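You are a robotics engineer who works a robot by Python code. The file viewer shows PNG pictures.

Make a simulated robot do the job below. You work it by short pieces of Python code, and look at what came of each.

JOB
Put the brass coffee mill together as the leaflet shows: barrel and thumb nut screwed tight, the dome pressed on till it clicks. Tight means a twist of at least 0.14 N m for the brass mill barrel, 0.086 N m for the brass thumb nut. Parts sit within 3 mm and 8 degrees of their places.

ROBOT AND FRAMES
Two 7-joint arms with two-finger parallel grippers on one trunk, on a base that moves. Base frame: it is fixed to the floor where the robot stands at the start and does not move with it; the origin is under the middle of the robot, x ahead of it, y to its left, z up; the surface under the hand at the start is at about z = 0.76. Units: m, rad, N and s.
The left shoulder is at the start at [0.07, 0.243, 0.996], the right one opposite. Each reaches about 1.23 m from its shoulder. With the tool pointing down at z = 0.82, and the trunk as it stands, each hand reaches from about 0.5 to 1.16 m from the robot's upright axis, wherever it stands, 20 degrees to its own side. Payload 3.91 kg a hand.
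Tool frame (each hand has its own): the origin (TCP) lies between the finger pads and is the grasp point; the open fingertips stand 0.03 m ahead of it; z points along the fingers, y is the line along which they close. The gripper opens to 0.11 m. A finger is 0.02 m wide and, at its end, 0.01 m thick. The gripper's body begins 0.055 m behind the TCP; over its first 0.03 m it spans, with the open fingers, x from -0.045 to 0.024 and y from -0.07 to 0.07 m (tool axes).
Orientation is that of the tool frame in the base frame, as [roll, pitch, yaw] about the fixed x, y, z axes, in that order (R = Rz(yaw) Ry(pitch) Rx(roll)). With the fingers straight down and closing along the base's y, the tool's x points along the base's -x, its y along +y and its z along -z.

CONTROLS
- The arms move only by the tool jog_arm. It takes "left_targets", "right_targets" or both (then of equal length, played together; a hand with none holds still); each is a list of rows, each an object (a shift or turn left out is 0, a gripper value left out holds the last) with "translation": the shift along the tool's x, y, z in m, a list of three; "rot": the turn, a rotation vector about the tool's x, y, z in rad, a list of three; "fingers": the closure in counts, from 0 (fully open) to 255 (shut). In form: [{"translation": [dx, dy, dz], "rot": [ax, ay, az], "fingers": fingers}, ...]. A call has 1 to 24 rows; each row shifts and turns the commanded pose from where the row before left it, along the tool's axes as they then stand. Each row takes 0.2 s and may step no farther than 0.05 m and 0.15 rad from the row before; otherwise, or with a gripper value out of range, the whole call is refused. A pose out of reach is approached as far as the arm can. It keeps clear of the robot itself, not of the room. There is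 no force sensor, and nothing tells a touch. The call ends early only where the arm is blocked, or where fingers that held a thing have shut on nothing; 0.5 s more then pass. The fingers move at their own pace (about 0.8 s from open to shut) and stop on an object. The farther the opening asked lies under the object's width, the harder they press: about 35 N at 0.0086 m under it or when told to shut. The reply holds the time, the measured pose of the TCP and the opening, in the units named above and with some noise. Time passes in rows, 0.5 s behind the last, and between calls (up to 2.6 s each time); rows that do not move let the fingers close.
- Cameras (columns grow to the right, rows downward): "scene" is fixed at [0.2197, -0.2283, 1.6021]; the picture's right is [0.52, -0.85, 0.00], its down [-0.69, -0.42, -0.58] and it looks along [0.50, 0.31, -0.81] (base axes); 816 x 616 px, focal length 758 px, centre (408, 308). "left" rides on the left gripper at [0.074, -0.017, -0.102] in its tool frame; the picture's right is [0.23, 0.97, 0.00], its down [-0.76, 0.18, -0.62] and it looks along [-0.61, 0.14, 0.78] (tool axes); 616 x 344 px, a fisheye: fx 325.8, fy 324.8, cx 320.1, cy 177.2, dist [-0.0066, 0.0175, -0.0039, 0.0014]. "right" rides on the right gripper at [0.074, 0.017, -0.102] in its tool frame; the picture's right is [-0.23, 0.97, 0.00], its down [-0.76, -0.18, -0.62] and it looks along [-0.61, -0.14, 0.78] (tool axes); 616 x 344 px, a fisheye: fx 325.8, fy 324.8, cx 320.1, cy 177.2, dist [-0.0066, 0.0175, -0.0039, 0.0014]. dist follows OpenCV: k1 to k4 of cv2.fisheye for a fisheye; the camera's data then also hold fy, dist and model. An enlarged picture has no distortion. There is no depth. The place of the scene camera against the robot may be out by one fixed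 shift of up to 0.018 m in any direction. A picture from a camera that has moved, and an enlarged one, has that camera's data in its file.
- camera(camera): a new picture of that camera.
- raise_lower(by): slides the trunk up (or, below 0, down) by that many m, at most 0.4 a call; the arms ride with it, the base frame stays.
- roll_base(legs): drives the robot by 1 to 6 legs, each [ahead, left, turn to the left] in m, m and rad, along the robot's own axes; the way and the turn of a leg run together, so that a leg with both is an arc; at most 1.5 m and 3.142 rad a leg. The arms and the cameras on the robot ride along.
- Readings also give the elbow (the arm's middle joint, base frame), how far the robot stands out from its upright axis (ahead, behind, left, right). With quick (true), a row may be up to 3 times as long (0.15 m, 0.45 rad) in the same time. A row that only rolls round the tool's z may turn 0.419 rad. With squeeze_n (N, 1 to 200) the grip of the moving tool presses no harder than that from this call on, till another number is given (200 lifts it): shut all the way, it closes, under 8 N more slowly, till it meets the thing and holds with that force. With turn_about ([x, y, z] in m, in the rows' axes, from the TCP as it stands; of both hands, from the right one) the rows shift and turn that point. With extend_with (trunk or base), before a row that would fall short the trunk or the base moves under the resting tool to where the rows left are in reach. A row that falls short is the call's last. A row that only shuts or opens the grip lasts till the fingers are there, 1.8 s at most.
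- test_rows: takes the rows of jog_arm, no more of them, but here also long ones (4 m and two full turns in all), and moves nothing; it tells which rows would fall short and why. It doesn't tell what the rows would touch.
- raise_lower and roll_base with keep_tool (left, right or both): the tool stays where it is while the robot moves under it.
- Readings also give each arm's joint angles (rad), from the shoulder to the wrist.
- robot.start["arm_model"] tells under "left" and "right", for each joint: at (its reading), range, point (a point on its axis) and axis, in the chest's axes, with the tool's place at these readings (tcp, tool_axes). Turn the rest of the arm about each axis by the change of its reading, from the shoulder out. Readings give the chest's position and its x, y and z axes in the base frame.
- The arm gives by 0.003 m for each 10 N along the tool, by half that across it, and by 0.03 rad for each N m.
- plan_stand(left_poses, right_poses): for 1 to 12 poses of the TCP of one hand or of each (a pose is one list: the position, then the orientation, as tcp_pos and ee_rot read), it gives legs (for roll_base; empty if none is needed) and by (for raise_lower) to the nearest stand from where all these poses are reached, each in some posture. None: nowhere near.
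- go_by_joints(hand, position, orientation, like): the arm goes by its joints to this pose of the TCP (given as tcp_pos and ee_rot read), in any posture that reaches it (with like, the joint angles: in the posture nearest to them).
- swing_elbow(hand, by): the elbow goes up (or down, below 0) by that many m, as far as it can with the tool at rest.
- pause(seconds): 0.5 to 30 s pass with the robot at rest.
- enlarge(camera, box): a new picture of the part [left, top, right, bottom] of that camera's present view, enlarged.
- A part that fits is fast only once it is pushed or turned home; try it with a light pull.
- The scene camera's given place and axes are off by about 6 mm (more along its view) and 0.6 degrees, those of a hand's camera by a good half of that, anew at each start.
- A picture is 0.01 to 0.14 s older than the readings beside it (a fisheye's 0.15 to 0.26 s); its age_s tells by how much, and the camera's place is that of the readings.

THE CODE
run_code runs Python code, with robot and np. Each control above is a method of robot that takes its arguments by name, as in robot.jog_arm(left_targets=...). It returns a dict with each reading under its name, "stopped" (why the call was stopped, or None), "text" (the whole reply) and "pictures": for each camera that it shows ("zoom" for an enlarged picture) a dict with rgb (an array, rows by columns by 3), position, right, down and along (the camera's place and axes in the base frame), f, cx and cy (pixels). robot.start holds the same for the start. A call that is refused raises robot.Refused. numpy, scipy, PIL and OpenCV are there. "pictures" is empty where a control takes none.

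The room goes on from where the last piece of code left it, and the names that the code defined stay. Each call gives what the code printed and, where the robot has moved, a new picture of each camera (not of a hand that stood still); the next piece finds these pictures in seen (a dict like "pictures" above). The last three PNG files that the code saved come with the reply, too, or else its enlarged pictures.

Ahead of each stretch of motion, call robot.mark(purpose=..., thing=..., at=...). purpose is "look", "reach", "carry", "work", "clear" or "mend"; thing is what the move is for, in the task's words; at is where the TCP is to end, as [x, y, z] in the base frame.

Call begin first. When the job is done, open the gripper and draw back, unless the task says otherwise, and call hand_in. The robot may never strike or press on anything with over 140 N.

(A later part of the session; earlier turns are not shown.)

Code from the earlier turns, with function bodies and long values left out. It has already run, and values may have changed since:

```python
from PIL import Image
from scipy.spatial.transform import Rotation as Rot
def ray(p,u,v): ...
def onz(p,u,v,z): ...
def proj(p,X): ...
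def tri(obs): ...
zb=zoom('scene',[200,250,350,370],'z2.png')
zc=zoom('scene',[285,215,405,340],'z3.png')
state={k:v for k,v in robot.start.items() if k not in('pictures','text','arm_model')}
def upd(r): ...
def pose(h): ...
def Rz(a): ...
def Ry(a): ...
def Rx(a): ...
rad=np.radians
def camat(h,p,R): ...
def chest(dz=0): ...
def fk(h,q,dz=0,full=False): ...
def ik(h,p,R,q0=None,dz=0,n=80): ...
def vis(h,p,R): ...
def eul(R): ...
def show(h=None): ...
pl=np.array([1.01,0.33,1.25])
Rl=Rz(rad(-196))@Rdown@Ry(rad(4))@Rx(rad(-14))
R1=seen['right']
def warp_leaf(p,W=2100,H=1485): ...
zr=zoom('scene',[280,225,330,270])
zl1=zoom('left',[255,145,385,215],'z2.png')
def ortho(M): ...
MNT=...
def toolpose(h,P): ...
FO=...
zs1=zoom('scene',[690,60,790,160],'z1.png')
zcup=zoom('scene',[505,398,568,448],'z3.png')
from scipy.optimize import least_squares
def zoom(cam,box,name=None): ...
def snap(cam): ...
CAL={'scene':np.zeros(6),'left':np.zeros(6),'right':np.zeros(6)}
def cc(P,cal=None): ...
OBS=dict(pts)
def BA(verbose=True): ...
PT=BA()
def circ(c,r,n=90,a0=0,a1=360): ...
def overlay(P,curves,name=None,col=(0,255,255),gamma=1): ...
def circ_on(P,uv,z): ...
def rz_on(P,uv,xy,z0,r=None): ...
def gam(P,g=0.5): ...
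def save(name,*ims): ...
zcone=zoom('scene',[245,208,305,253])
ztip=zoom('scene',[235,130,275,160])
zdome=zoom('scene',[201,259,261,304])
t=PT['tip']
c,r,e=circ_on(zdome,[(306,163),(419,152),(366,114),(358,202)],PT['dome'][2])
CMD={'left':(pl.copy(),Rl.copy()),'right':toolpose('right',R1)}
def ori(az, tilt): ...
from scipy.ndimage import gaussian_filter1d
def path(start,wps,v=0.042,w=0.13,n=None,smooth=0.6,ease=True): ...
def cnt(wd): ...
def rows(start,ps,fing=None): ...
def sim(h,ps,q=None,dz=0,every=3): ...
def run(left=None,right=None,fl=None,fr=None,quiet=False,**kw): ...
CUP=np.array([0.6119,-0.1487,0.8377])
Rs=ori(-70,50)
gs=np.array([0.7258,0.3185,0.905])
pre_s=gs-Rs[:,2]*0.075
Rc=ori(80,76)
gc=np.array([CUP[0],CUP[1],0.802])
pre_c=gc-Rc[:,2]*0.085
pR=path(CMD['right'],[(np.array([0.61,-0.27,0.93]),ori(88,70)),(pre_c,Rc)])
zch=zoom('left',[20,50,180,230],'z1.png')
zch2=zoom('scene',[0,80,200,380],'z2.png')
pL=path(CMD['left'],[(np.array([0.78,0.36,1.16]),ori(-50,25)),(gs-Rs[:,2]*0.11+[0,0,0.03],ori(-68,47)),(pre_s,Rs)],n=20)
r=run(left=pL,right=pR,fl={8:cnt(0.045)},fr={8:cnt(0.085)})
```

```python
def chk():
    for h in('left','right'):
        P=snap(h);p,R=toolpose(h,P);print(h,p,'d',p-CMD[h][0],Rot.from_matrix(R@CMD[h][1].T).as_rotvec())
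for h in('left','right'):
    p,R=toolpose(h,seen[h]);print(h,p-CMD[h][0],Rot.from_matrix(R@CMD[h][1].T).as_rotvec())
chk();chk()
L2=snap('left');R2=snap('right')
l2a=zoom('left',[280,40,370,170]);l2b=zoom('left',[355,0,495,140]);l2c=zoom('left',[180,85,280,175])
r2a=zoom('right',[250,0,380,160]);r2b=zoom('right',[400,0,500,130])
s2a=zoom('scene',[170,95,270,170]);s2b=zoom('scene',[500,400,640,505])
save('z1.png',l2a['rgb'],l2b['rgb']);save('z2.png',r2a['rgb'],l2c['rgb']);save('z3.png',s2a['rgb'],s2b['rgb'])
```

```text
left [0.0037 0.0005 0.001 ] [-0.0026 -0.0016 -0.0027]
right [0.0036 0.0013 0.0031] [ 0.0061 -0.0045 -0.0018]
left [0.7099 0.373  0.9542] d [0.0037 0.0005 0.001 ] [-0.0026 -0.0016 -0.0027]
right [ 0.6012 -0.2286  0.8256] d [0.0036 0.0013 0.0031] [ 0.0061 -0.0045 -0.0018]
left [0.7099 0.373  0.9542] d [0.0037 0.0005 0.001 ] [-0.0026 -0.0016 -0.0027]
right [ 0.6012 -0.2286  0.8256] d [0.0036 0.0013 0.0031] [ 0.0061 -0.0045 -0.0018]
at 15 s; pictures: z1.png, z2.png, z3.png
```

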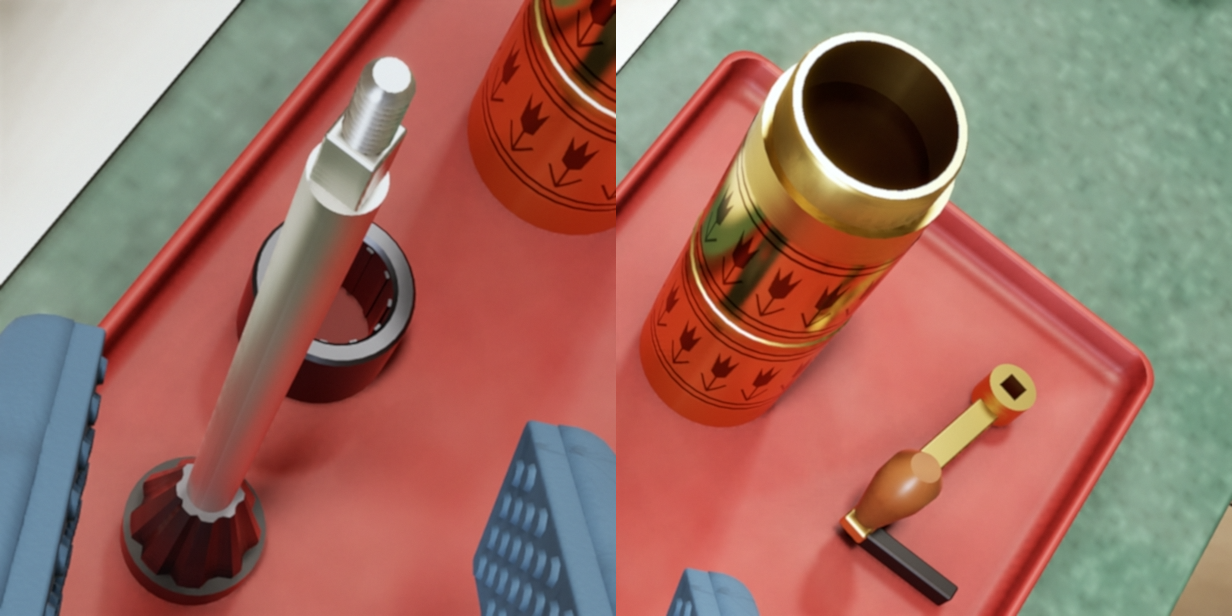

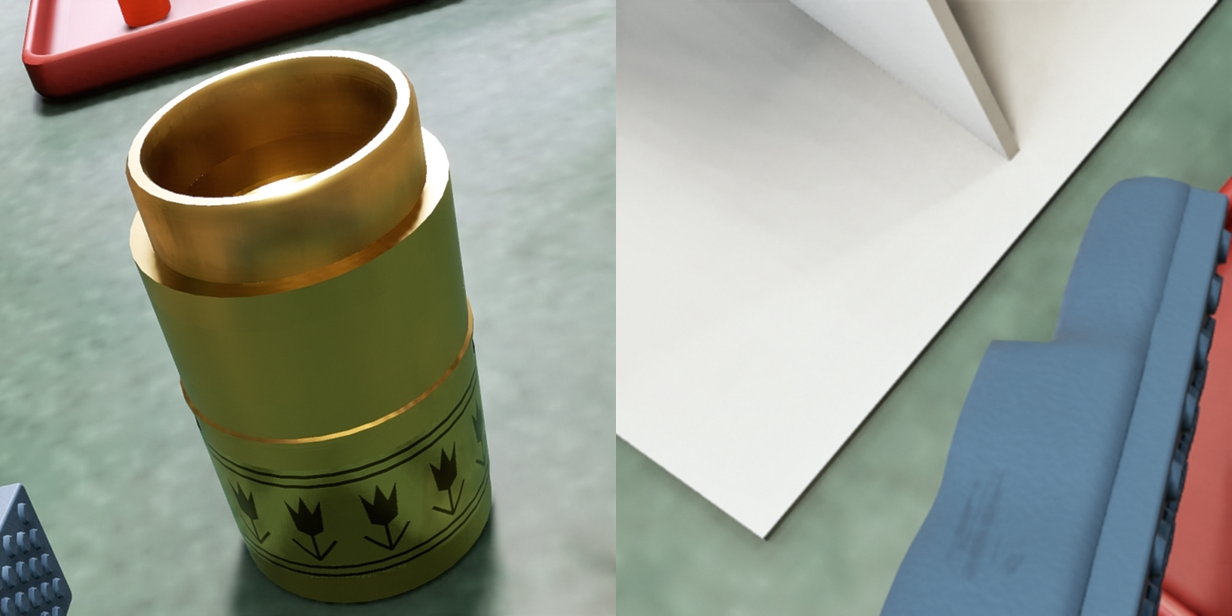

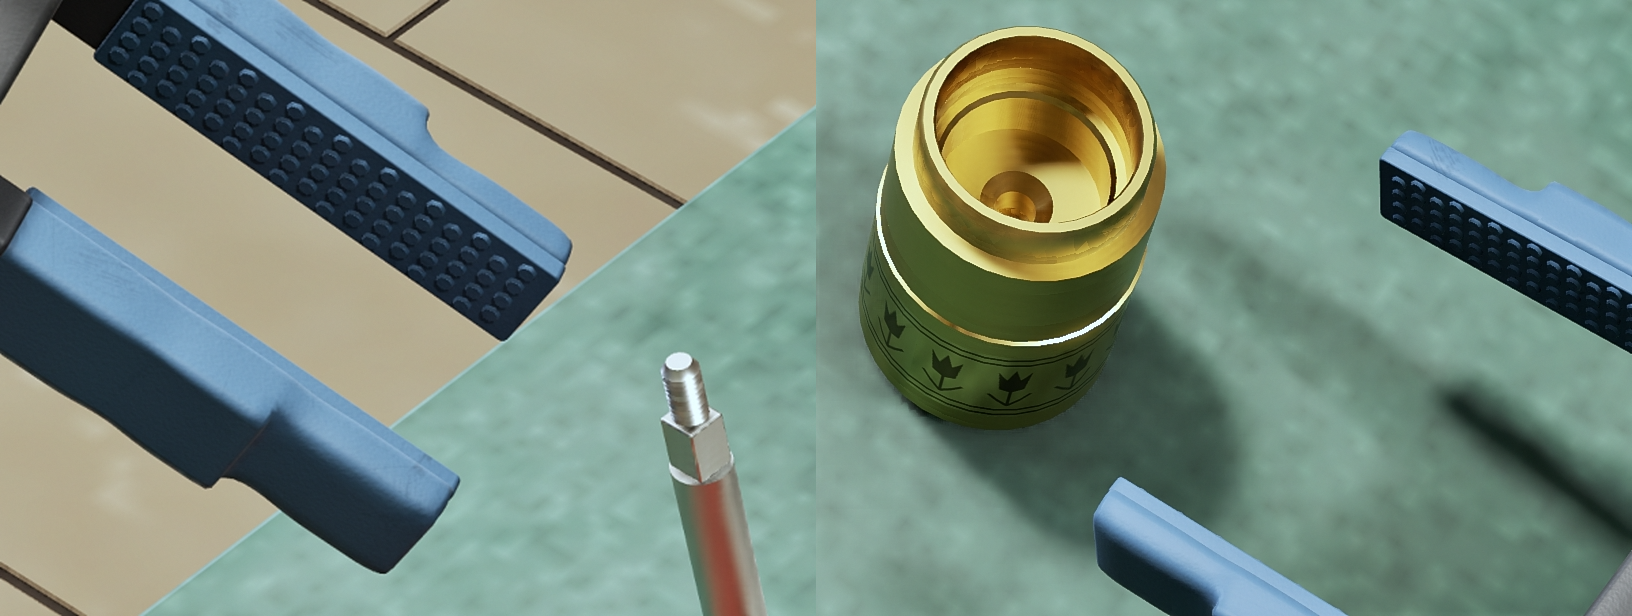

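```python
STOP={};READ={}
def skey(P): return (P['cam'],)+tuple(np.round(P['position'],5))
def note_reading(P): READ[skey(P)]=pose(P['cam'])
def tp(P,stop=None):
    if '_T' not in P: P['_T']=toolpose(P['cam'],P)
    p,R=P['_T'];d=(STOP if stop is None else stop).get(skey(P))
    if d is None:
        if skey(P) in READ:
            p2,R2=READ[skey(P)];return (p+p2)/2,ortho(R+R2)
        return p,R
    return p+d[:3],Rot.from_rotvec(d[3:]).as_matrix()@R
def cc(P,cal=None,stop=None):
    c=(cal or CAL)[P['cam']]
    if P['cam']=='scene':
        if '_C' not in P: P['_C']=ortho(np.array([P['right'],P['down'],P['along']]).T)
        C=P['_C'];o=np.array(P['position'])
    else:
        p,R=tp(P,stop);o=p+R@MNT[P['cam']][0];C=R@MNT[P['cam']][1]
    Q=dict(P);Q['position']=o+C@c[:3];C2=C@Rot.from_rotvec(c[3:]).as_matrix()
    Q['right'],Q['down'],Q['along']=C2.T;return Q
note_reading(L2);note_reading(R2)
KNOWN=[] # (picture,u,v,hand picture giving the stop, tool point,sigma)
def corner(x,s,wd): return np.array([x*0.0097,s*(wd/2+0.0005),0.03])
for h in FO:
    for P,u,v,x,s in FO[h]: KNOWN.append((P,u,v,P,corner(np.sign(x),s,0.11),0.0002))
KNOWN+=[(zs1,284,525,R1,corner(1,1,0.11),0.0004),(s2a,565,268,L2,corner(1,-1,0.0446),0.0003),(s2a,505,342,L2,corner(-1,-1,0.0446),0.0003),(s2a,461,478,L2,corner(1,1,0.0446),0.0003),
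 (s2b,1379-816,159,R2,corner(1,1,0.0849),0.0003),(s2b,1380-816,215,R2,corner(-1,1,0.0849),0.0003),(s2b,1119-816,476,R2,corner(1,-1,0.0849),0.0003),
 (l2a,527,421,L2,corner(1,1,0.0446),0.0002),(l2a,471,562,L2,corner(-1,1,0.0446),0.0002),(l2a,105,329,L2,corner(1,-1,0.0446),0.0002),(r2a,22,483,R2,corner(1,-1,0.0849),0.0002)]
OBS['tip']=[(ztip,379,212),(zl1,182,403),(l2a,391,75)]
OBS['sq1']=[(ztip,344,325),(l2a,373,171)]
OBS['knob']=[(zb,507,252),(l2b,926-616,468)]
OBS['hub']=[(zb,688,520),(l2b,1013-616,387)]
OBS['NL'].append((l2c,765-616,538));OBS['gL'].append((l2c,1014-616,156))
for k in('barrel','cup'): OBS.pop(k,None)
CIR={'cup':dict(x=np.r_[CUP,0.022],o=[(zcup,[(410,76),(185,280),(673,310),(450,511),(260,120),(600,150)]),(r2a,[(330,50),(410,92),(128,165),(205,205),(300,187),(230,69)])]),
 'cupsh':dict(x=np.r_[CUP[:2],0.825,0.026],o=[(zcup,[(125,330),(698,380),(225,147)]),(s2b,[(1035-816,281)]),(r2a,[(130,243),(235,297),(450,168),(350,273)])]),
 'barrel':dict(x=np.array([0.6948,0.1766,0.8707,0.0228]),o=[(zc,[(370,56),(281,125),(459,120),(368,190)]),(l2b,[(860-616,33),(793-616,95),(967-616,135),(900-616,198)])]),
 'ring':dict(x=np.array([0.726,0.258,0.785,0.0188]),o=[(zr,[(249,245),(420,381),(300,345),(560,135)]),(l2a,[(415,292),(335,367),(252,280),(390,232)])]),
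 'ringin':dict(x=np.array([0.726,0.258,0.786,0.0144]),o=[(zr,[(430,130),(289,245),(570,228),(425,342)]),(l2a,[(397,288),(335,344),(370,238)])]),
 'puck':dict(x=np.array([0.727,0.319,0.77,0.016]),o=[(zcone,[(243,345),(546,315),(390,449),(503,250),(290,425)]),(l2a,[(122,523),(266,527),(195,596),(175,458)])])}
def celldist(Q,uv,x):
    E=proj(Q,circ(x[:3],x[3],181));out=[]
    for q in np.array(uv,float):
        i=np.argmin((((E[:-1]+E[1:])/2-q)**2).sum(1));t=E[i+1]-E[i];t/=np.linalg.norm(t);out.append(t[0]*(q-E[i])[1]-t[1]*(q-E[i])[0])
    return np.array(out)
def BA(verbose=True):
    names=list(OBS);X0=[tri([(cc(P),u,v) for P,u,v in OBS[n]])[0] for n in names];cn=list(CIR)
    allP=[o[0] for n in names for o in OBS[n]]+[o[0] for n in cn for o in CIR[n]['o']]+[k[0] for k in KNOWN]+[k[3] for k in KNOWN]
    sk={skey(P):P for P in allP if P['cam']!='scene'};sn=list(sk)
    a=18+3*len(names);b=a+4*len(cn)
    def res(x,pr=False):
        cal={'scene':x[:6],'left':x[6:12],'right':x[12:18]};st={k:x[b+6*i:b+6*i+6] for i,k in enumerate(sn)};out=[];ch={}
        def Qof(P):
            if id(P) not in ch: ch[id(P)]=cc(P,cal,st)
            return ch[id(P)]
        def one(P,u,v,X,s0):
            Q=Qof(P);d=np.linalg.norm(X-Q['position']);e=(proj(Q,X)[0]-[u,v])*d/P['f']
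            out.extend(e/np.hypot(s0,1.0*d/P['f']));return np.round(e*1000,1)
        for i,n in enumerate(names):
            X=x[18+3*i:21+3*i];es=[(P['cam'][0],one(P,u,v,X,0.0002)) for P,u,v in OBS[n]]
            if pr: print(n,X,' '.join(f'{a_}{b_}' for a_,b_ in es))
        for i,n in enumerate(cn):
            X=x[a+4*i:a+4*i+4];es=[]
            for P,uv in CIR[n]['o']:
                Q=Qof(P);d=np.linalg.norm(X[:3]-Q['position']);e=celldist(Q,uv,X)*d/P['f'];out.extend(e/np.hypot(0.0002,d/P['f']));es.append((P['cam'][0],np.round(e*1000,1)))
            if pr: print(n,X,' '.join(f'{a_}{b_}' for a_,b_ in es))
        es=[]
        for P,u,v,H,X,s in KNOWN:
            p,R=tp(H,st);es.append((P['cam'][0],one(P,u,v,p+R@X,s)))
        if pr: print('known',' '.join(f'{a_}{b_}' for a_,b_ in es))
        out.extend(x[:3]/0.012);out.extend(x[3:6]/0.008)
        for k in(6,12): out.extend(x[k:k+3]/0.003);out.extend(x[k+3:k+6]/0.005)
        for k in sn:
            out.extend(st[k][:3]/0.0008);out.extend(st[k][3:]/0.0015)
            if k in READ:
                p,R=tp(sk[k],st);out.extend((p-READ[k][0])/0.0008);out.extend(Rot.from_matrix(R@READ[k][1].T).as_rotvec()/0.0015)
            if pr: print(k[0],st[k])
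        return np.array(out)
    x0=np.r_[CAL['scene'],CAL['left'],CAL['right'],np.ravel(X0),np.ravel([CIR[n]['x'] for n in cn]),np.ravel([STOP.get(k,np.zeros(6)) for k in sn])]
    s=least_squares(res,x0,loss='soft_l1',f_scale=2,x_scale=0.001,max_nfev=12)
    CAL.update(scene=s.x[:6],left=s.x[6:12],right=s.x[12:18])
    for i,n in enumerate(cn): CIR[n]['x']=s.x[a+4*i:a+4*i+4]
    for i,k in enumerate(sn): STOP[k]=s.x[b+6*i:b+6*i+6]
    if verbose: res(s.x,True)
    print(CAL);return {n:s.x[18+3*i:21+3*i] for i,n in enumerate(names)}
import time; t0=time.time(); PT=BA(); print(time.time()-t0)
for P in(L2,R2):
    p,R=tp(P);h=P['cam'];print(h,p-CMD[h][0],Rot.from_matrix(R@CMD[h][1].T).as_rotvec())
```

```text
tip [0.7261 0.3179 0.9494] s[ 0.1 -0. ] l[0.2 0.2] l[0.  0.2]
knob [0.6267 0.2028 0.8061] s[ 0. -0.] l[ 0.2 -0.1]
dome [0.6253 0.3156 0.7944] s[-0.1  0.2] l[-0.1 -0.2]
bar1 [0.595  0.2656 0.7677] s[-0.1  0.2] l[-0.1 -0.2]
bar2 [0.588  0.2108 0.7676] s[-0.2  0.1] l[ 0.1 -0.4]
TL [0.8446 0.3794 1.0225] s[-0.9  0.2] l[ 0.2 -0.5]
TR [ 0.799  -0.039   1.0232] s[-0.5  1.1] l[0.  0.1] r[0.  0.7]
NL [0.8045 0.382  0.7613] s[ 0.2 -0.5] r[ 0.5 -0.5] l[0.7 1. ] l[ 0.1 -0. ]
NR [ 0.7584 -0.0364  0.762 ] s[-0.3  0.4] r[ 0.2 -1.3] r[-0.3  1.2]
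gL [0.8059 0.2977 0.7611] s[-0.3 -0.3] r[-0.2  0.1] l[ 0.9 -0. ] l[ 0.1 -0.2]
gR [0.7785 0.047  0.7612] s[-1.4  0.1] r[-1.   0.1] l[-0.9  0.3] r[-0.3 -0.6]
sq1 [0.7233 0.3216 0.9383] s[ 0.1 -0.1] l[0.  0.1]
hub [0.6003 0.1322 0.7728] s[ 0.1 -0.1] l[ 0.4 -0. ]
cup [ 0.6119 -0.1486  0.8398  0.0219] s[-0.2  0.   0.2  0.2  0.   0.2] r[-0.4 -0.1 -0.1  0.1 -0.1 -0.2]
cupsh [ 0.6118 -0.1488  0.8279  0.026 ] s[ 0.1  0.  -0.1] s[0.3] r[-0.2 -0.1  0.1  0.3]
barrel [0.695  0.1757 0.872  0.0226] s[0.1 0.3 0.2 0.1] l[-0.2 -0.1 -0.1 -0.3]
ring [0.7262 0.257  0.7871 0.0188] s[ 0.1 -0.1 -0.1 -0. ] l[-0.2  0.2 -0.2  0.5]
ringin [0.7261 0.2571 0.788  0.0144] s[ 0.   0.2 -0.1  0. ] l[-0.1 -0.4  0.2]
puck [0.7267 0.3175 0.7724 0.016 ] s[ 0.2 -0.1 -0.2 -0.1 -0.1] l[-0.1  0.3 -0.2  0.3]
known l[-0.1 -0.1] l[-0.2  0.2] l[-0.  -0.2] l[-0.1 -0.3] r[-0.1 -0.2] r[ 0.  -0.1] r[-0.1 -0.3] r[ 0.1 -0.2] s[0.1 0.1] s[-1.3  2. ] s[-0.8 -0. ] s[-0.1 -0.5] s[-0.   0.1] s[-0.1  0.4] s[ 0.8 -0.4] l[ 0.  -0.3] l[0.1 0. ] l[ 0.2 -0.1] r[-0.1 -0.3]
left [ 0.0002 -0.0003 -0.0001 -0.0001 -0.0003  0.0001]
left [-0.0027  0.0009 -0.0023  0.0007  0.0006 -0.0002]
right [ 0.0003  0.      0.0003  0.      0.     -0.0001]
left [ 0.0001  0.0001  0.0001  0.     -0.      0.    ]
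right [ 0.0001 -0.0001 -0.     -0.     -0.     -0.    ]
right [-0.0008 -0.0013 -0.0041 -0.0005  0.0001 -0.0001]
{'scene': array([-0.0079,  0.016 , -0.006 ,  0.0028,  0.0008,  0.0043]), 'left': array([-0.0019, -0.0015, -0.0055,  0.0014, -0.0002, -0.0016]), 'right': array([-0.0016,  0.003 ,  0.0004, -0.0027,  0.0023, -0.0063])}
2.517765998840332
left [ 0.001   0.0014 -0.0012] [-0.0019 -0.001  -0.0029]
right [ 0.0029  0.     -0.001 ] [ 0.0056 -0.0044 -0.0019]
at 15 s; pictures: none, as the robot has not moved
```

```python
KNOWN[9]=(s2a,558,282,L2,corner(1,-1,0.0446),0.0003)
PT=BA()
for P in(L2,R2):
    p,R=tp(P);h=P['cam'];print(h,p-CMD[h][0],Rot.from_matrix(R@CMD[h][1].T).as_rotvec())
p,R=tp(L2);ax=PT['tip']-CIR['puck']['x'][:3];print('axis',ax/np.linalg.norm(ax));g=PT['tip']-ax*0.044/ax[2];print(R.T@(g-p),R.T@ax/np.linalg.norm(ax))
p,R=tp(R2);g=CIR['cup']['x'][:3]-[0,0,0.036];print(R.T@(g-p),R.T@[0,0,1])
print(rz_on(r2a,[(350,604),(280,588),(440,580)],CIR['cup']['x'],0.76,0.026),rz_on(r2a,[(280,442),(400,410),(200,416)],CIR['cup']['x'],0.8,0.0265))
```

```text
tip [0.7269 0.3169 0.952 ] s[ 0.  -0.1] l[ 0.1 -0.2] l[0.1 0.1]
knob [0.6276 0.2026 0.8092] s[-0.1  0. ] l[-0.  -0.1]
dome [0.6259 0.3142 0.799 ] s[0. 0.] l[-0.1  0.1]
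bar1 [0.5957 0.2644 0.7726] s[0. 0.] l[-0.  0.]
bar2 [0.5888 0.2098 0.7725] s[-0.1 -0. ] l[ 0.2 -0.1]
TL [0.8453 0.3777 1.0247] s[-0.3 -0.1] l[ 0.7 -0.8]
TR [ 0.7992 -0.0391  1.0252] s[-0.2  0.6] l[-0.   0.1] r[0.  1.1]
NL [0.8043 0.3814 0.7646] s[ 0.3 -0. ] r[ 0.3 -1. ] l[0.1 0.7] l[0. 0.]
NR [ 0.7601 -0.035   0.7628] s[0.1 0.5] r[ 0.5 -0.4] r[0.2 2. ]
gL [0.8058 0.2974 0.7642] s[-0.2  0.1] r[-0.3 -0.3] l[ 0.  -0.4] l[-0.1 -0.1]
gR [0.7796 0.0481 0.7628] s[-1.1  0.2] r[-0.7  0.7] l[-1.3  0.4] r[0.2 0. ]
sq1 [0.7241 0.3205 0.9408] s[ 0.1 -0.1] l[0.1 0.1]
hub [0.6014 0.1324 0.776 ] s[ 0. -0.] l[0. 0.]
cup [ 0.6122 -0.1476  0.8438  0.0217] s[-0.1  0.   0.   0.1  0.1  0.2] r[-0.2 -0.1 -0.1 -0.1 -0.3 -0.1]
cupsh [ 0.6123 -0.1477  0.8317  0.0258] s[ 0.  -0.1 -0.1] s[0.2] r[-0.  -0.3  0.1  0.1]
barrel [0.6958 0.1754 0.8746 0.0225] s[0.1 0.3 0.2 0.1] l[-0.3 -0.  -0.1 -0.3]
ring [0.7265 0.2567 0.7906 0.0187] s[ 0.   0.  -0.1 -0. ] l[-0.3  0.3 -0.1  0.3]
ringin [0.7264 0.2568 0.7915 0.0143] s[ 0.   0.2 -0.   0.1] l[-0.2 -0.3  0. ]
puck [0.7267 0.317  0.7766 0.016 ] s[ 0.   0.   0.  -0.1 -0.1] l[ 0.1  0.  -0.   0.1]
known l[-0.1 -0.1] l[-0.2  0.1] l[-0.  -0.1] l[-0.1 -0.2] r[ 0. -0.] r[0.1 0.1] r[-0.1 -0.1] r[ 0. -0.] s[0. 0.] s[-0.1  0. ] s[-0.7  0.4] s[-0.1 -0. ] s[-0. -0.] s[0.  0.4] s[0.1 0. ] l[ 0.1 -0.2] l[0.1 0.1] l[ 0.2 -0. ] r[-0.  -0.1]
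left [ 0.0001 -0.0008 -0.0003 -0.001  -0.0005  0.0001]
left [-0.0021 -0.0003 -0.0001  0.0006  0.0005  0.0008]
right [ 0.0008  0.      0.0005  0.0002 -0.0003  0.0002]
left [ 0.0002 -0.0001  0.0003 -0.0004 -0.0002  0.0001]
right [ 0.0006  0.      0.0002  0.0002 -0.0006 -0.0004]
right [-0.0003  0.0005 -0.0006 -0.0008  0.     -0.0001]
{'scene': array([-0.0029,  0.0151, -0.002 ,  0.0042, -0.0044,  0.0057]), 'left': array([-0.0022, -0.0022, -0.0056, -0.0023,  0.0017, -0.0026]), 'right': array([-0.0021,  0.0028,  0.0003, -0.0037,  0.0047, -0.0053])}
left [0.0017 0.0002 0.001 ] [-0.002  -0.0011 -0.002 ]
right [0.0033 0.0018 0.0025] [ 0.0053 -0.0045 -0.0019]
axis [ 0.0009 -0.0005  1.    ]
[0.0023 0.0011 0.0748] [ 0.7679 -0.001  -0.6405]
[ 0.0024 -0.003   0.083 ] [ 0.9717  0.0035 -0.2361]
(array([0.7625]), np.float64(0.00046419728997018975)) (array([0.805]), np.float64(0.00019672520005335065))
at 15 s; pictures: none, as the robot has not moved
```

```python
CMD['left']=tp(L2);CMD['right']=tp(R2)
CUP=CIR['cup']['x'][:3].copy()
gs=np.array([0.7268,0.3169,0.908])-Rs[:,2]*0.010
gc=np.array([CUP[0],CUP[1],0.816])-Rc[:,2]*0.010
robot.mark(purpose='reach',thing='shaft with cone burr (left hand) and brass cup (right hand)',at=gs.tolist())
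pL=path(CMD['left'],[(gs,Rs)],n=6);pR=path(CMD['right'],[(gc,Rc)],n=6)
pL+=[pL[-1]]*5;pR+=[pR[-1]]*5
r=run(left=pL,right=pR,fl={7:255},fr={7:255},squeeze_n=30)
chk()
```

```text
left at [0.7229 0.3239 0.9117] err [-0.0013 -0.0002 -0.0027] [-0.0023 -0.0004 -0.0027] w 0.0092 q [0.981, 1.225, -1.208, 1.918, -1.197, 0.756, -0.859] elb [0.2564, 0.7393, 1.1083]
right at [ 0.6083 -0.1578  0.8191] err [-0.0023 -0.0006  0.0007] [-0.0045 -0.0001 -0.0007] w 0.0512 q [0.623, 1.079, -1.152, 2.019, 2.438, -0.475, 1.585] elb [0.2518, -0.7035, 0.9936]
left [0.7243 0.3241 0.9113] d [ 0.0001  0.     -0.0031] [-0.0029 -0.0022 -0.0024]
right [ 0.609  -0.1578  0.8183] d [-0.0016 -0.0006 -0.0001] [-0.0046  0.0006  0.0014]
at 19 s; pictures: scene, right, left
```

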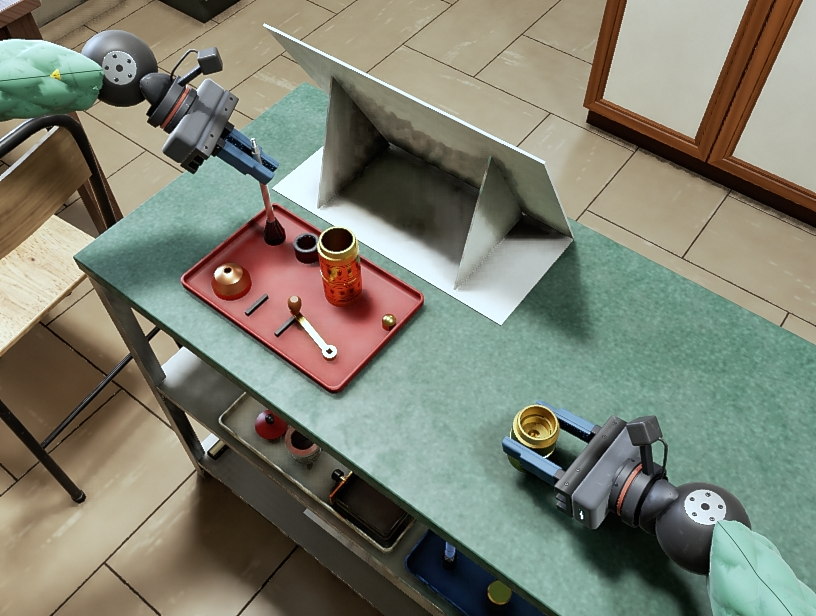

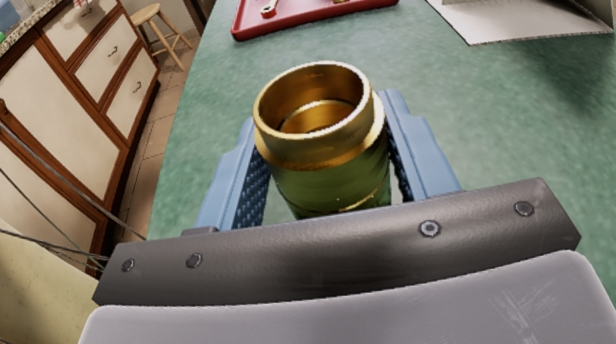

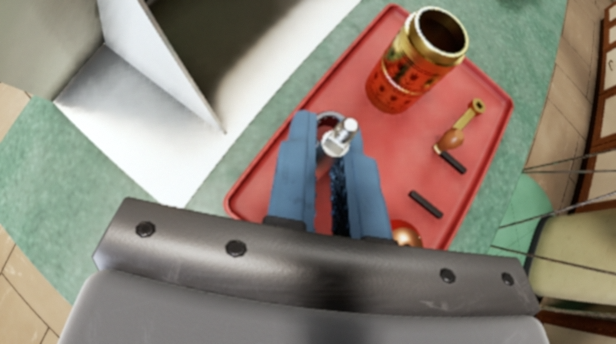

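```python
L3=snap('left');R3=snap('right');note_reading(L3);note_reading(R3)
s3a=zoom('scene',[505,398,568,448]);s3b=zoom('scene',[200,125,330,255]);l3a=zoom('left',[300,100,380,180]);r3a=zoom('right',[235,40,405,210])
cv=[circ(CUP,0.0217),circ(CUP-[0,0,0.032],0.007,30)]
save('z1.png',overlay(s3a,cv),overlay(r3a,cv))
cv=[circ(PT['tip'],0.002,16),circ(CIR['puck']['x'][:3],0.016)]
save('z2.png',overlay(s3b,cv),overlay(l3a,cv))
pg,Rg=tp(L3);CG=CMD['left']
def place(Cg,obj,tgt,dyaw):
    # commanded pose that takes the point obj (as gripped at commanded pose Cg) to tgt, turned by dyaw about the vertical
    Z=Rz(rad(dyaw));return (np.array(tgt)+Z@(Cg[0]-np.array(obj)),Z@Cg[1])
cb=CIR['puck']['x'][:3].copy()
up=lambda z:np.array([0,0,z])
pL=path(CG,[(CG[0]+up(0.02),CG[1])],n=2,ease=False)
pL+=path(pL[-1],[(CG[0]+up(0.14),CG[1]),place(CG,cb,[0.66,0.05,0.925],-18),place(CG,cb,[CUP[0],CUP[1],0.895],-25),place(CG,cb,[CUP[0],CUP[1],0.866],-25)])
print(len(pL));sim('left',pL);print(robot.test_rows(left_targets=rows(CG,pL))['text'])
```

```text
19
0 [0.7242 0.3241 0.9244] [ 0.99  1.21 -1.2   1.9  -1.19  0.78 -0.85] 0.0001 [0.2612 0.737  1.1075]
3 [0.7242 0.3241 0.9781] [ 1.05  1.23 -1.18  1.93 -1.18  0.83 -0.79] 0.0 [0.2601 0.7408 1.1242]
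6 [0.7127 0.2766 1.0557] [ 1.15  1.2  -1.15  1.99 -1.2   0.92 -0.67] 0.0 [0.2852 0.7328 1.1376]
9 [0.6834 0.1555 1.0597] [ 1.2   1.04 -1.19  2.07 -1.29  0.93 -0.55] 0.0 [0.3563 0.6911 1.1187]
12 [0.6543 0.0344 1.0589] [ 1.23  0.85 -1.24  2.09 -1.39  0.93 -0.44] 0.0 [0.4353 0.6247 1.102 ]
15 [ 0.6258 -0.0857  1.041 ] [ 1.25  0.64 -1.32  2.07 -1.52  0.9  -0.31] 0.0 [0.5042 0.5368 1.0846]
18 [ 0.6129 -0.1401  1.0038] [ 1.23  0.54 -1.37  2.03 -1.6   0.87 -0.29] 0.0001 [0.5249 0.4912 1.0625]
every row is in reach
at 19 s; pictures: scene, z1.png, z2.png
```

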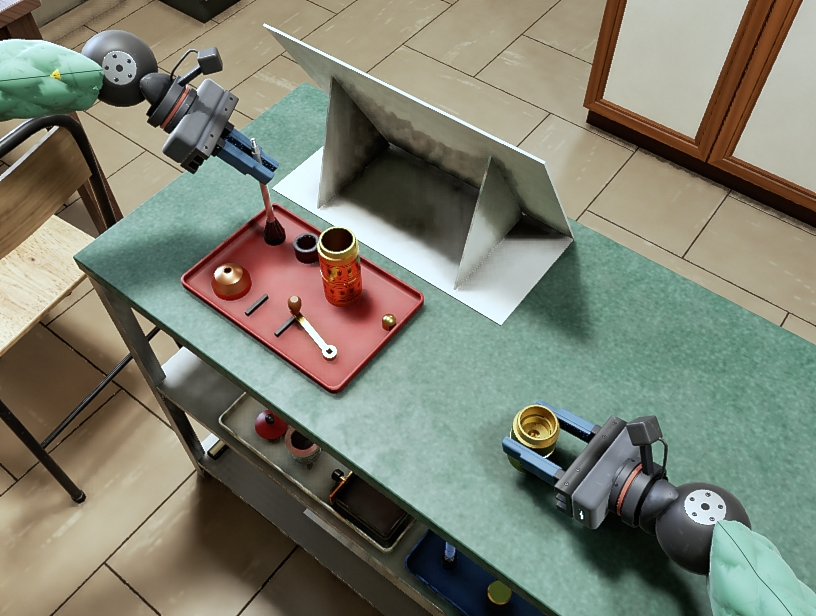

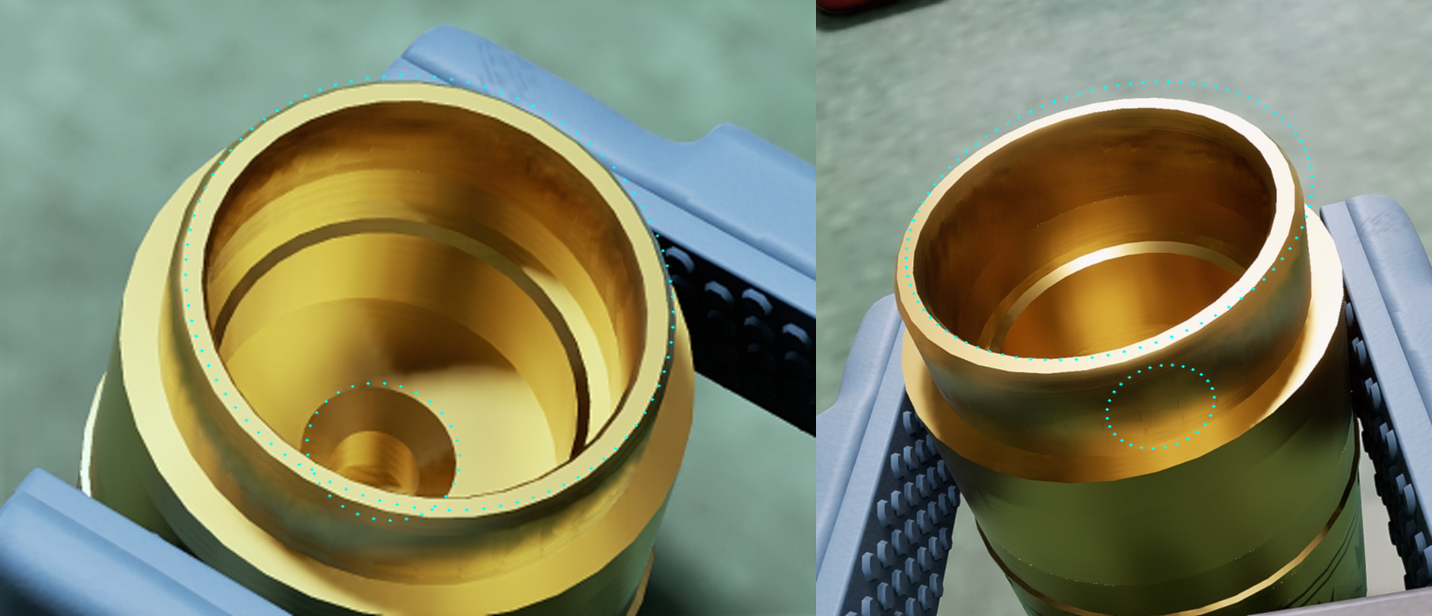

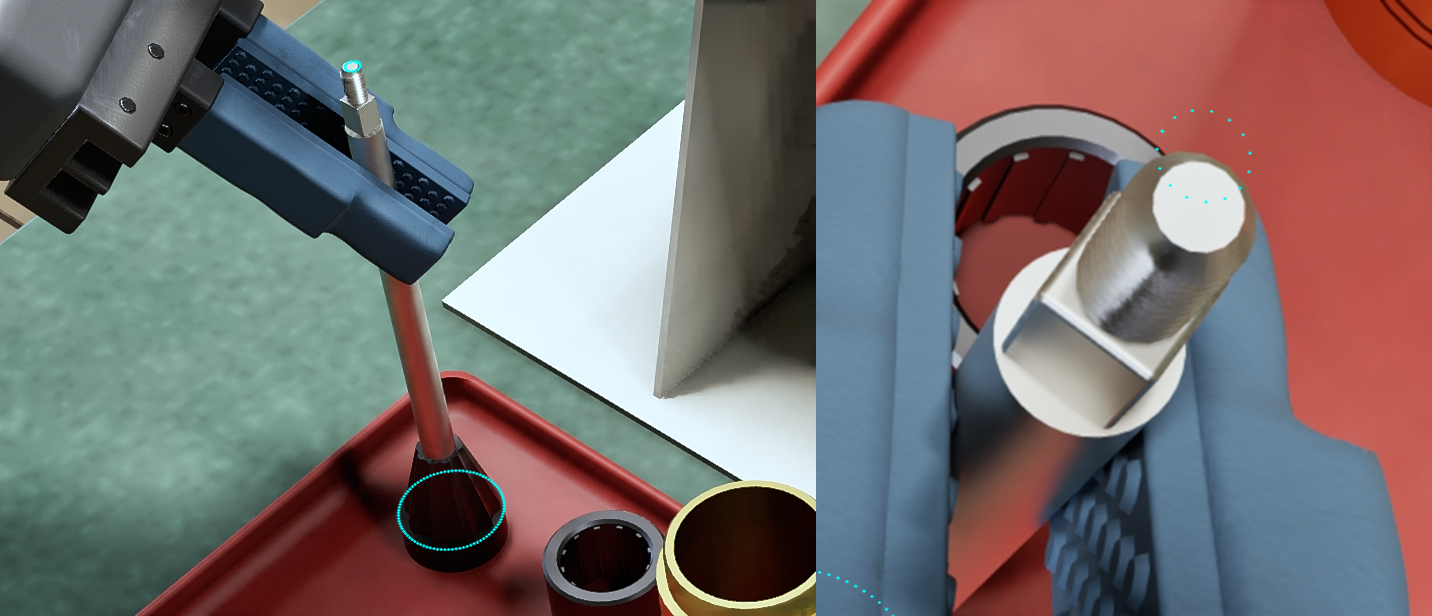

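```python
OBS['tip3']=[(s3b,351,66),(l3a,1198-816,206)]
KNOWN+=[(s3b,467,200,L3,corner(1,-1,0.0092),0.0004),(s3b,455,231,L3,corner(1,1,0.0092),0.0004),(s3a,37,467,R3,corner(1,-1,0.0512),0.0003),(r3a,895-816,293,R3,corner(1,-1,0.0512),0.0002),(r3a,1321-816,207,R3,corner(1,1,0.0512),0.0002),(l3a,955-816,122,L3,corner(1,-1,0.0092),0.0002)]
CIR['cup3']=dict(x=np.r_[CUP,0.0217],o=[(s3a,[(405,81),(180,285),(668,315),(445,516)]),(r3a,[(1140-816,97),(900-816,270),(1293-816,205),(1040-816,374),(1200-816,332)])])
CIR['ring']['o'].append((l3a,[(1050-816,105),(970-816,125),(1150-816,137)]))
PT=BA(False);CUP=CIR['cup3']['x'][:3].copy();print(CUP,PT['tip3'],PT['tip'],CIR['ring']['x'],STOP[skey(L3)],STOP[skey(R3)])
robot.mark(purpose='carry',thing='shaft with cone burr',at=place(CG,cb,[CUP[0],CUP[1],0.812],-25)[0].tolist())
r=run(left=pL);chk()
L4=snap('left');R4=snap('right');note_reading(L4);note_reading(R4)
```

```text
{'scene': array([-0.0036,  0.015 , -0.002 ,  0.0033, -0.004 ,  0.0056]), 'left': array([-0.0021, -0.0021, -0.0055, -0.0021,  0.0011, -0.0025]), 'right': array([-0.0019,  0.0026,  0.0003, -0.0039,  0.0037, -0.0056])}
[ 0.6114 -0.1473  0.8423] [0.7266 0.3177 0.9508] [0.7265 0.3171 0.9512] [0.7261 0.257  0.7896 0.0187] [ 0.     -0.0003  0.001   0.      0.0008 -0.0001] [ 0.0002 -0.0002  0.0007  0.     -0.0003 -0.0011]
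left at [ 0.611  -0.1422  1.0025] err [-0.0019 -0.0021 -0.0013] [-0.      0.0036  0.0048] w 0.0092 q [1.236, 0.55, -1.372, 2.061, -1.63, 0.862, -0.248] elb [0.5252, 0.4918, 1.0661]
left [ 0.6127 -0.1409  1.0019] d [-0.0003 -0.0009 -0.0019] [-0.0009  0.0025  0.0067]
right [ 0.6104 -0.1591  0.8182] d [-0.0002 -0.002  -0.0002] [-0.0024 -0.0017 -0.0001]
at 24 s; pictures: scene, left
```

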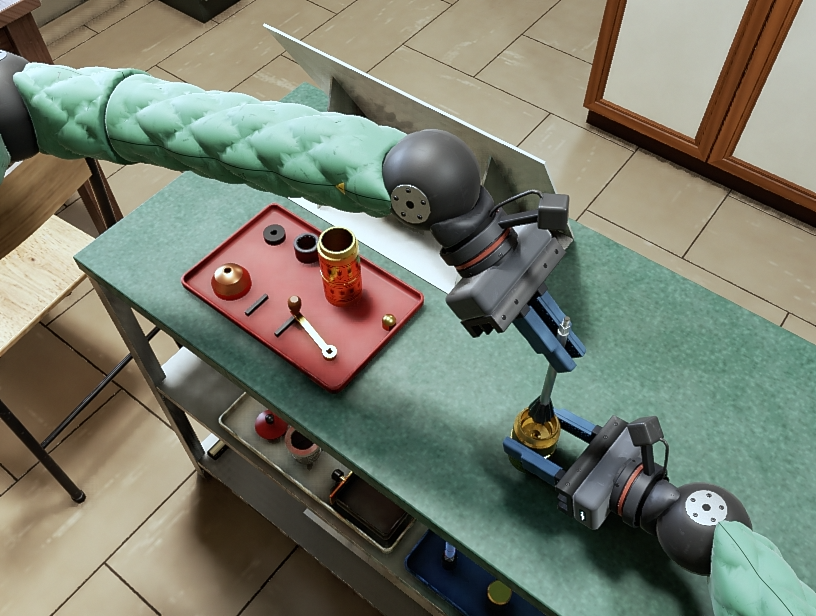

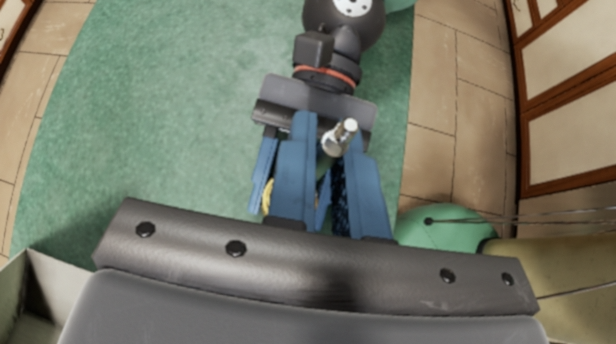

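```python
s4a=zoom('scene',[497,385,581,448]);s4b=zoom('scene',[530,305,610,365]);r4a=zoom('right',[225,0,395,170]);l4a=zoom('left',[300,100,380,180])
p3,R3_=tp(L3);p4,R4_=tp(L4)
cb=CIR['puck']['x'][:3].copy()
cbn=p4+R4_@R3_.T@(cb-p3);tipn=p4+R4_@R3_.T@(PT['tip3']-p3);print(cbn,tipn)
cv=[circ(CUP,0.0217),circ(cbn,0.014,40),circ(cbn+up(0.028),0.007,20),circ(tipn,0.002,12)]
save('z1.png',overlay(s4a,cv,gamma=0.6),overlay(r4a,cv,gamma=0.6));save('z2.png',overlay(s4b,cv),overlay(l4a,cv))
```

```text
[ 0.6106 -0.148   0.8654] [ 0.6115 -0.1481  1.0406]
at 24 s; pictures: z1.png, z2.png
```

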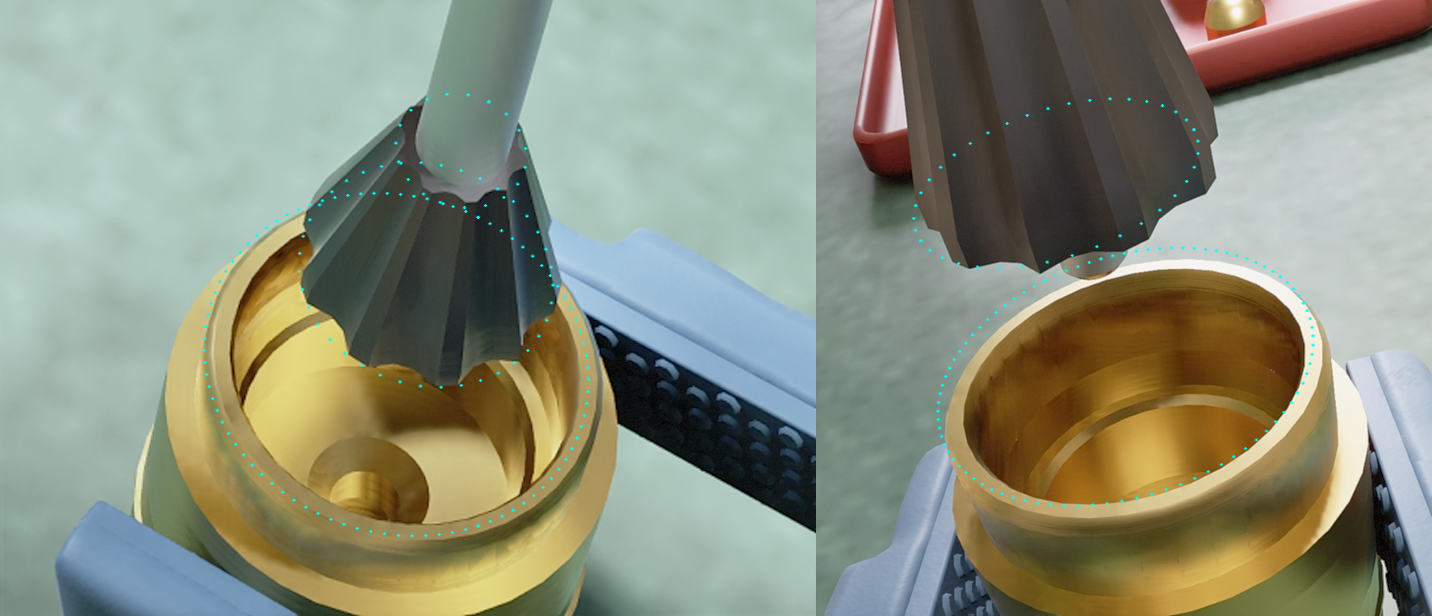

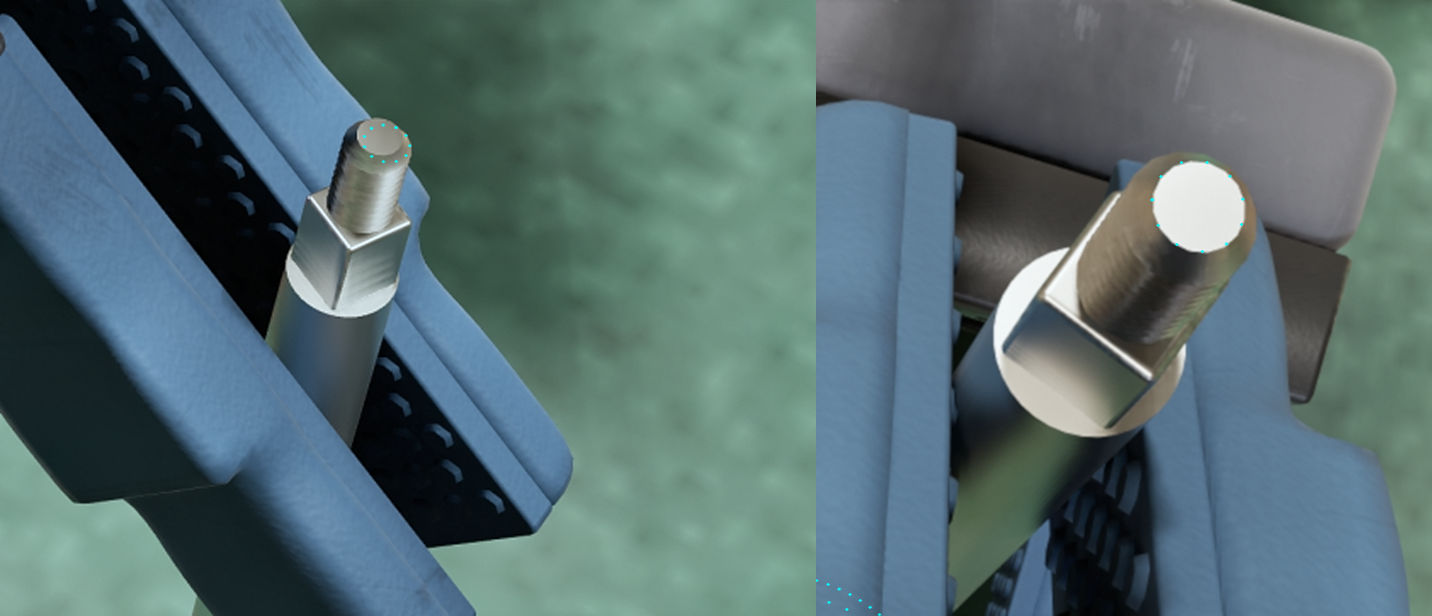

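```python
CIR['cup4']=dict(x=np.r_[CUP,0.0217],o=[(s4a,[(210,365),(605,385),(410,543),(260,247)]),(r4a,[(1200-816,260),(946-816,425),(1322-816,350),(1080-816,518)])])
CIR['cone4']=dict(x=np.r_[cbn,0.014],o=[(s4a,[(303,300),(351,360),(450,386),(521,360),(558,297),(304,216)]),(r4a,[(926-816,228),(960-816,266),(1040-816,273),(1138-816,246),(1210-816,188),(1218-816,135)])])
OBS['tip4']=[(s4b,380,137),(l4a,1198-816,206)]
KNOWN+=[(s4b,552,510,L4,corner(1,-1,0.0092),0.0004),(s4b,533,535,L4,corner(-1,-1,0.0092),0.0004),(s4a,103,500,R4,corner(1,-1,0.0512),0.0003)]
PT=BA(False)
for k in('cup4','cone4','puck','ring'):print(k,CIR[k]['x'])
print(PT['tip4'],STOP[skey(L4)],STOP[skey(R4)])
print('floor',rz_on(s4a,[(365,437),(308,485),(429,497)],CIR['cup4']['x'],0.81))
print('pin',rz_on(r4a,[(1061-816,266),(1126-816,257),(1090-816,279)],CIR['cone4']['x'],0.855))
```

```text
{'scene': array([-0.0026,  0.0171, -0.0013,  0.0054, -0.0051,  0.0056]), 'left': array([-0.002 , -0.0019, -0.0055, -0.0012,  0.0007, -0.0024]), 'right': array([-0.0022,  0.0028,  0.0003, -0.0033,  0.0051, -0.0051])}
cup4 [ 0.6115 -0.1487  0.8412  0.0219]
cone4 [ 0.6116 -0.1478  0.8642  0.0147]
puck [0.7263 0.3172 0.7758 0.016 ]
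ring [0.726  0.257  0.7897 0.0187]
[ 0.6122 -0.148   1.0395] [ 0.0005 -0.0004  0.0011 -0.0001  0.0003 -0.0008] [-0.0007 -0.0003 -0.0003  0.0001  0.0004  0.0006]
floor (array([0.81  , 0.0071]), np.float64(0.0003844658534613368))
pin (array([0.8558, 0.0035]), np.float64(1.2684785736523808e-05))
at 24 s; pictures: none, as the robot has not moved
```

```python
def shift(h,d,rv=None,about=None,base=None):
    p,R=base or CMD[h]
    if rv is not None:
        Z=Rot.from_rotvec(rv).as_matrix();a=p if about is None else np.array(about);p=a+Z@(p-a);R=Z@R
    return (p+np.array(d),R)
ps=[shift('left',[-0.0001,-0.0008,-z]) for z in (0.008,0.022,0.035,0.043,0.047,0.050,0.053,0.055)]
robot.mark(purpose='carry',thing='shaft with cone burr',at=ps[-1][0].tolist())
r=run(left=ps);chk()
def both():
    L=snap('left');R=snap('right');note_reading(L);note_reading(R);return L,R
L5,R5=both()
s5a=zoom('scene',[497,385,581,448]);s5b=zoom('scene',[520,335,600,395]);r5a=zoom('right',[225,0,395,170]);l5a=zoom('left',[300,100,380,180])
CUP=CIR['cup4']['x'][:3].copy();cbn=np.r_[CUP[:2],0.810]
cv=[circ(CUP,0.0219),circ(cbn,0.0147,40),circ(cbn+up(0.028),0.007,20),circ(cbn+up(0.1753),0.002,12)]
save('z1.png',overlay(s5a,cv,gamma=0.6),overlay(r5a,cv,gamma=0.6));save('z2.png',overlay(s5b,cv),overlay(l5a,cv))
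```

```text
left at [ 0.6111 -0.1413  0.947 ] err [-0.0017 -0.0004 -0.0018] [-0.      0.0036  0.0068] w 0.0092 q [1.169, 0.552, -1.405, 2.033, -1.676, 0.824, -0.295] elb [0.5129, 0.4953, 1.0322]
left [ 0.6131 -0.1422  0.948 ] d [ 0.0003 -0.0014 -0.0008] [-0.0011  0.0029  0.0066]
right [ 0.6104 -0.1593  0.8182] d [-0.0001 -0.0021 -0.0002] [-0.0027 -0.0018 -0.0001]
at 26 s; pictures: scene, left, z1.png, z2.png
```

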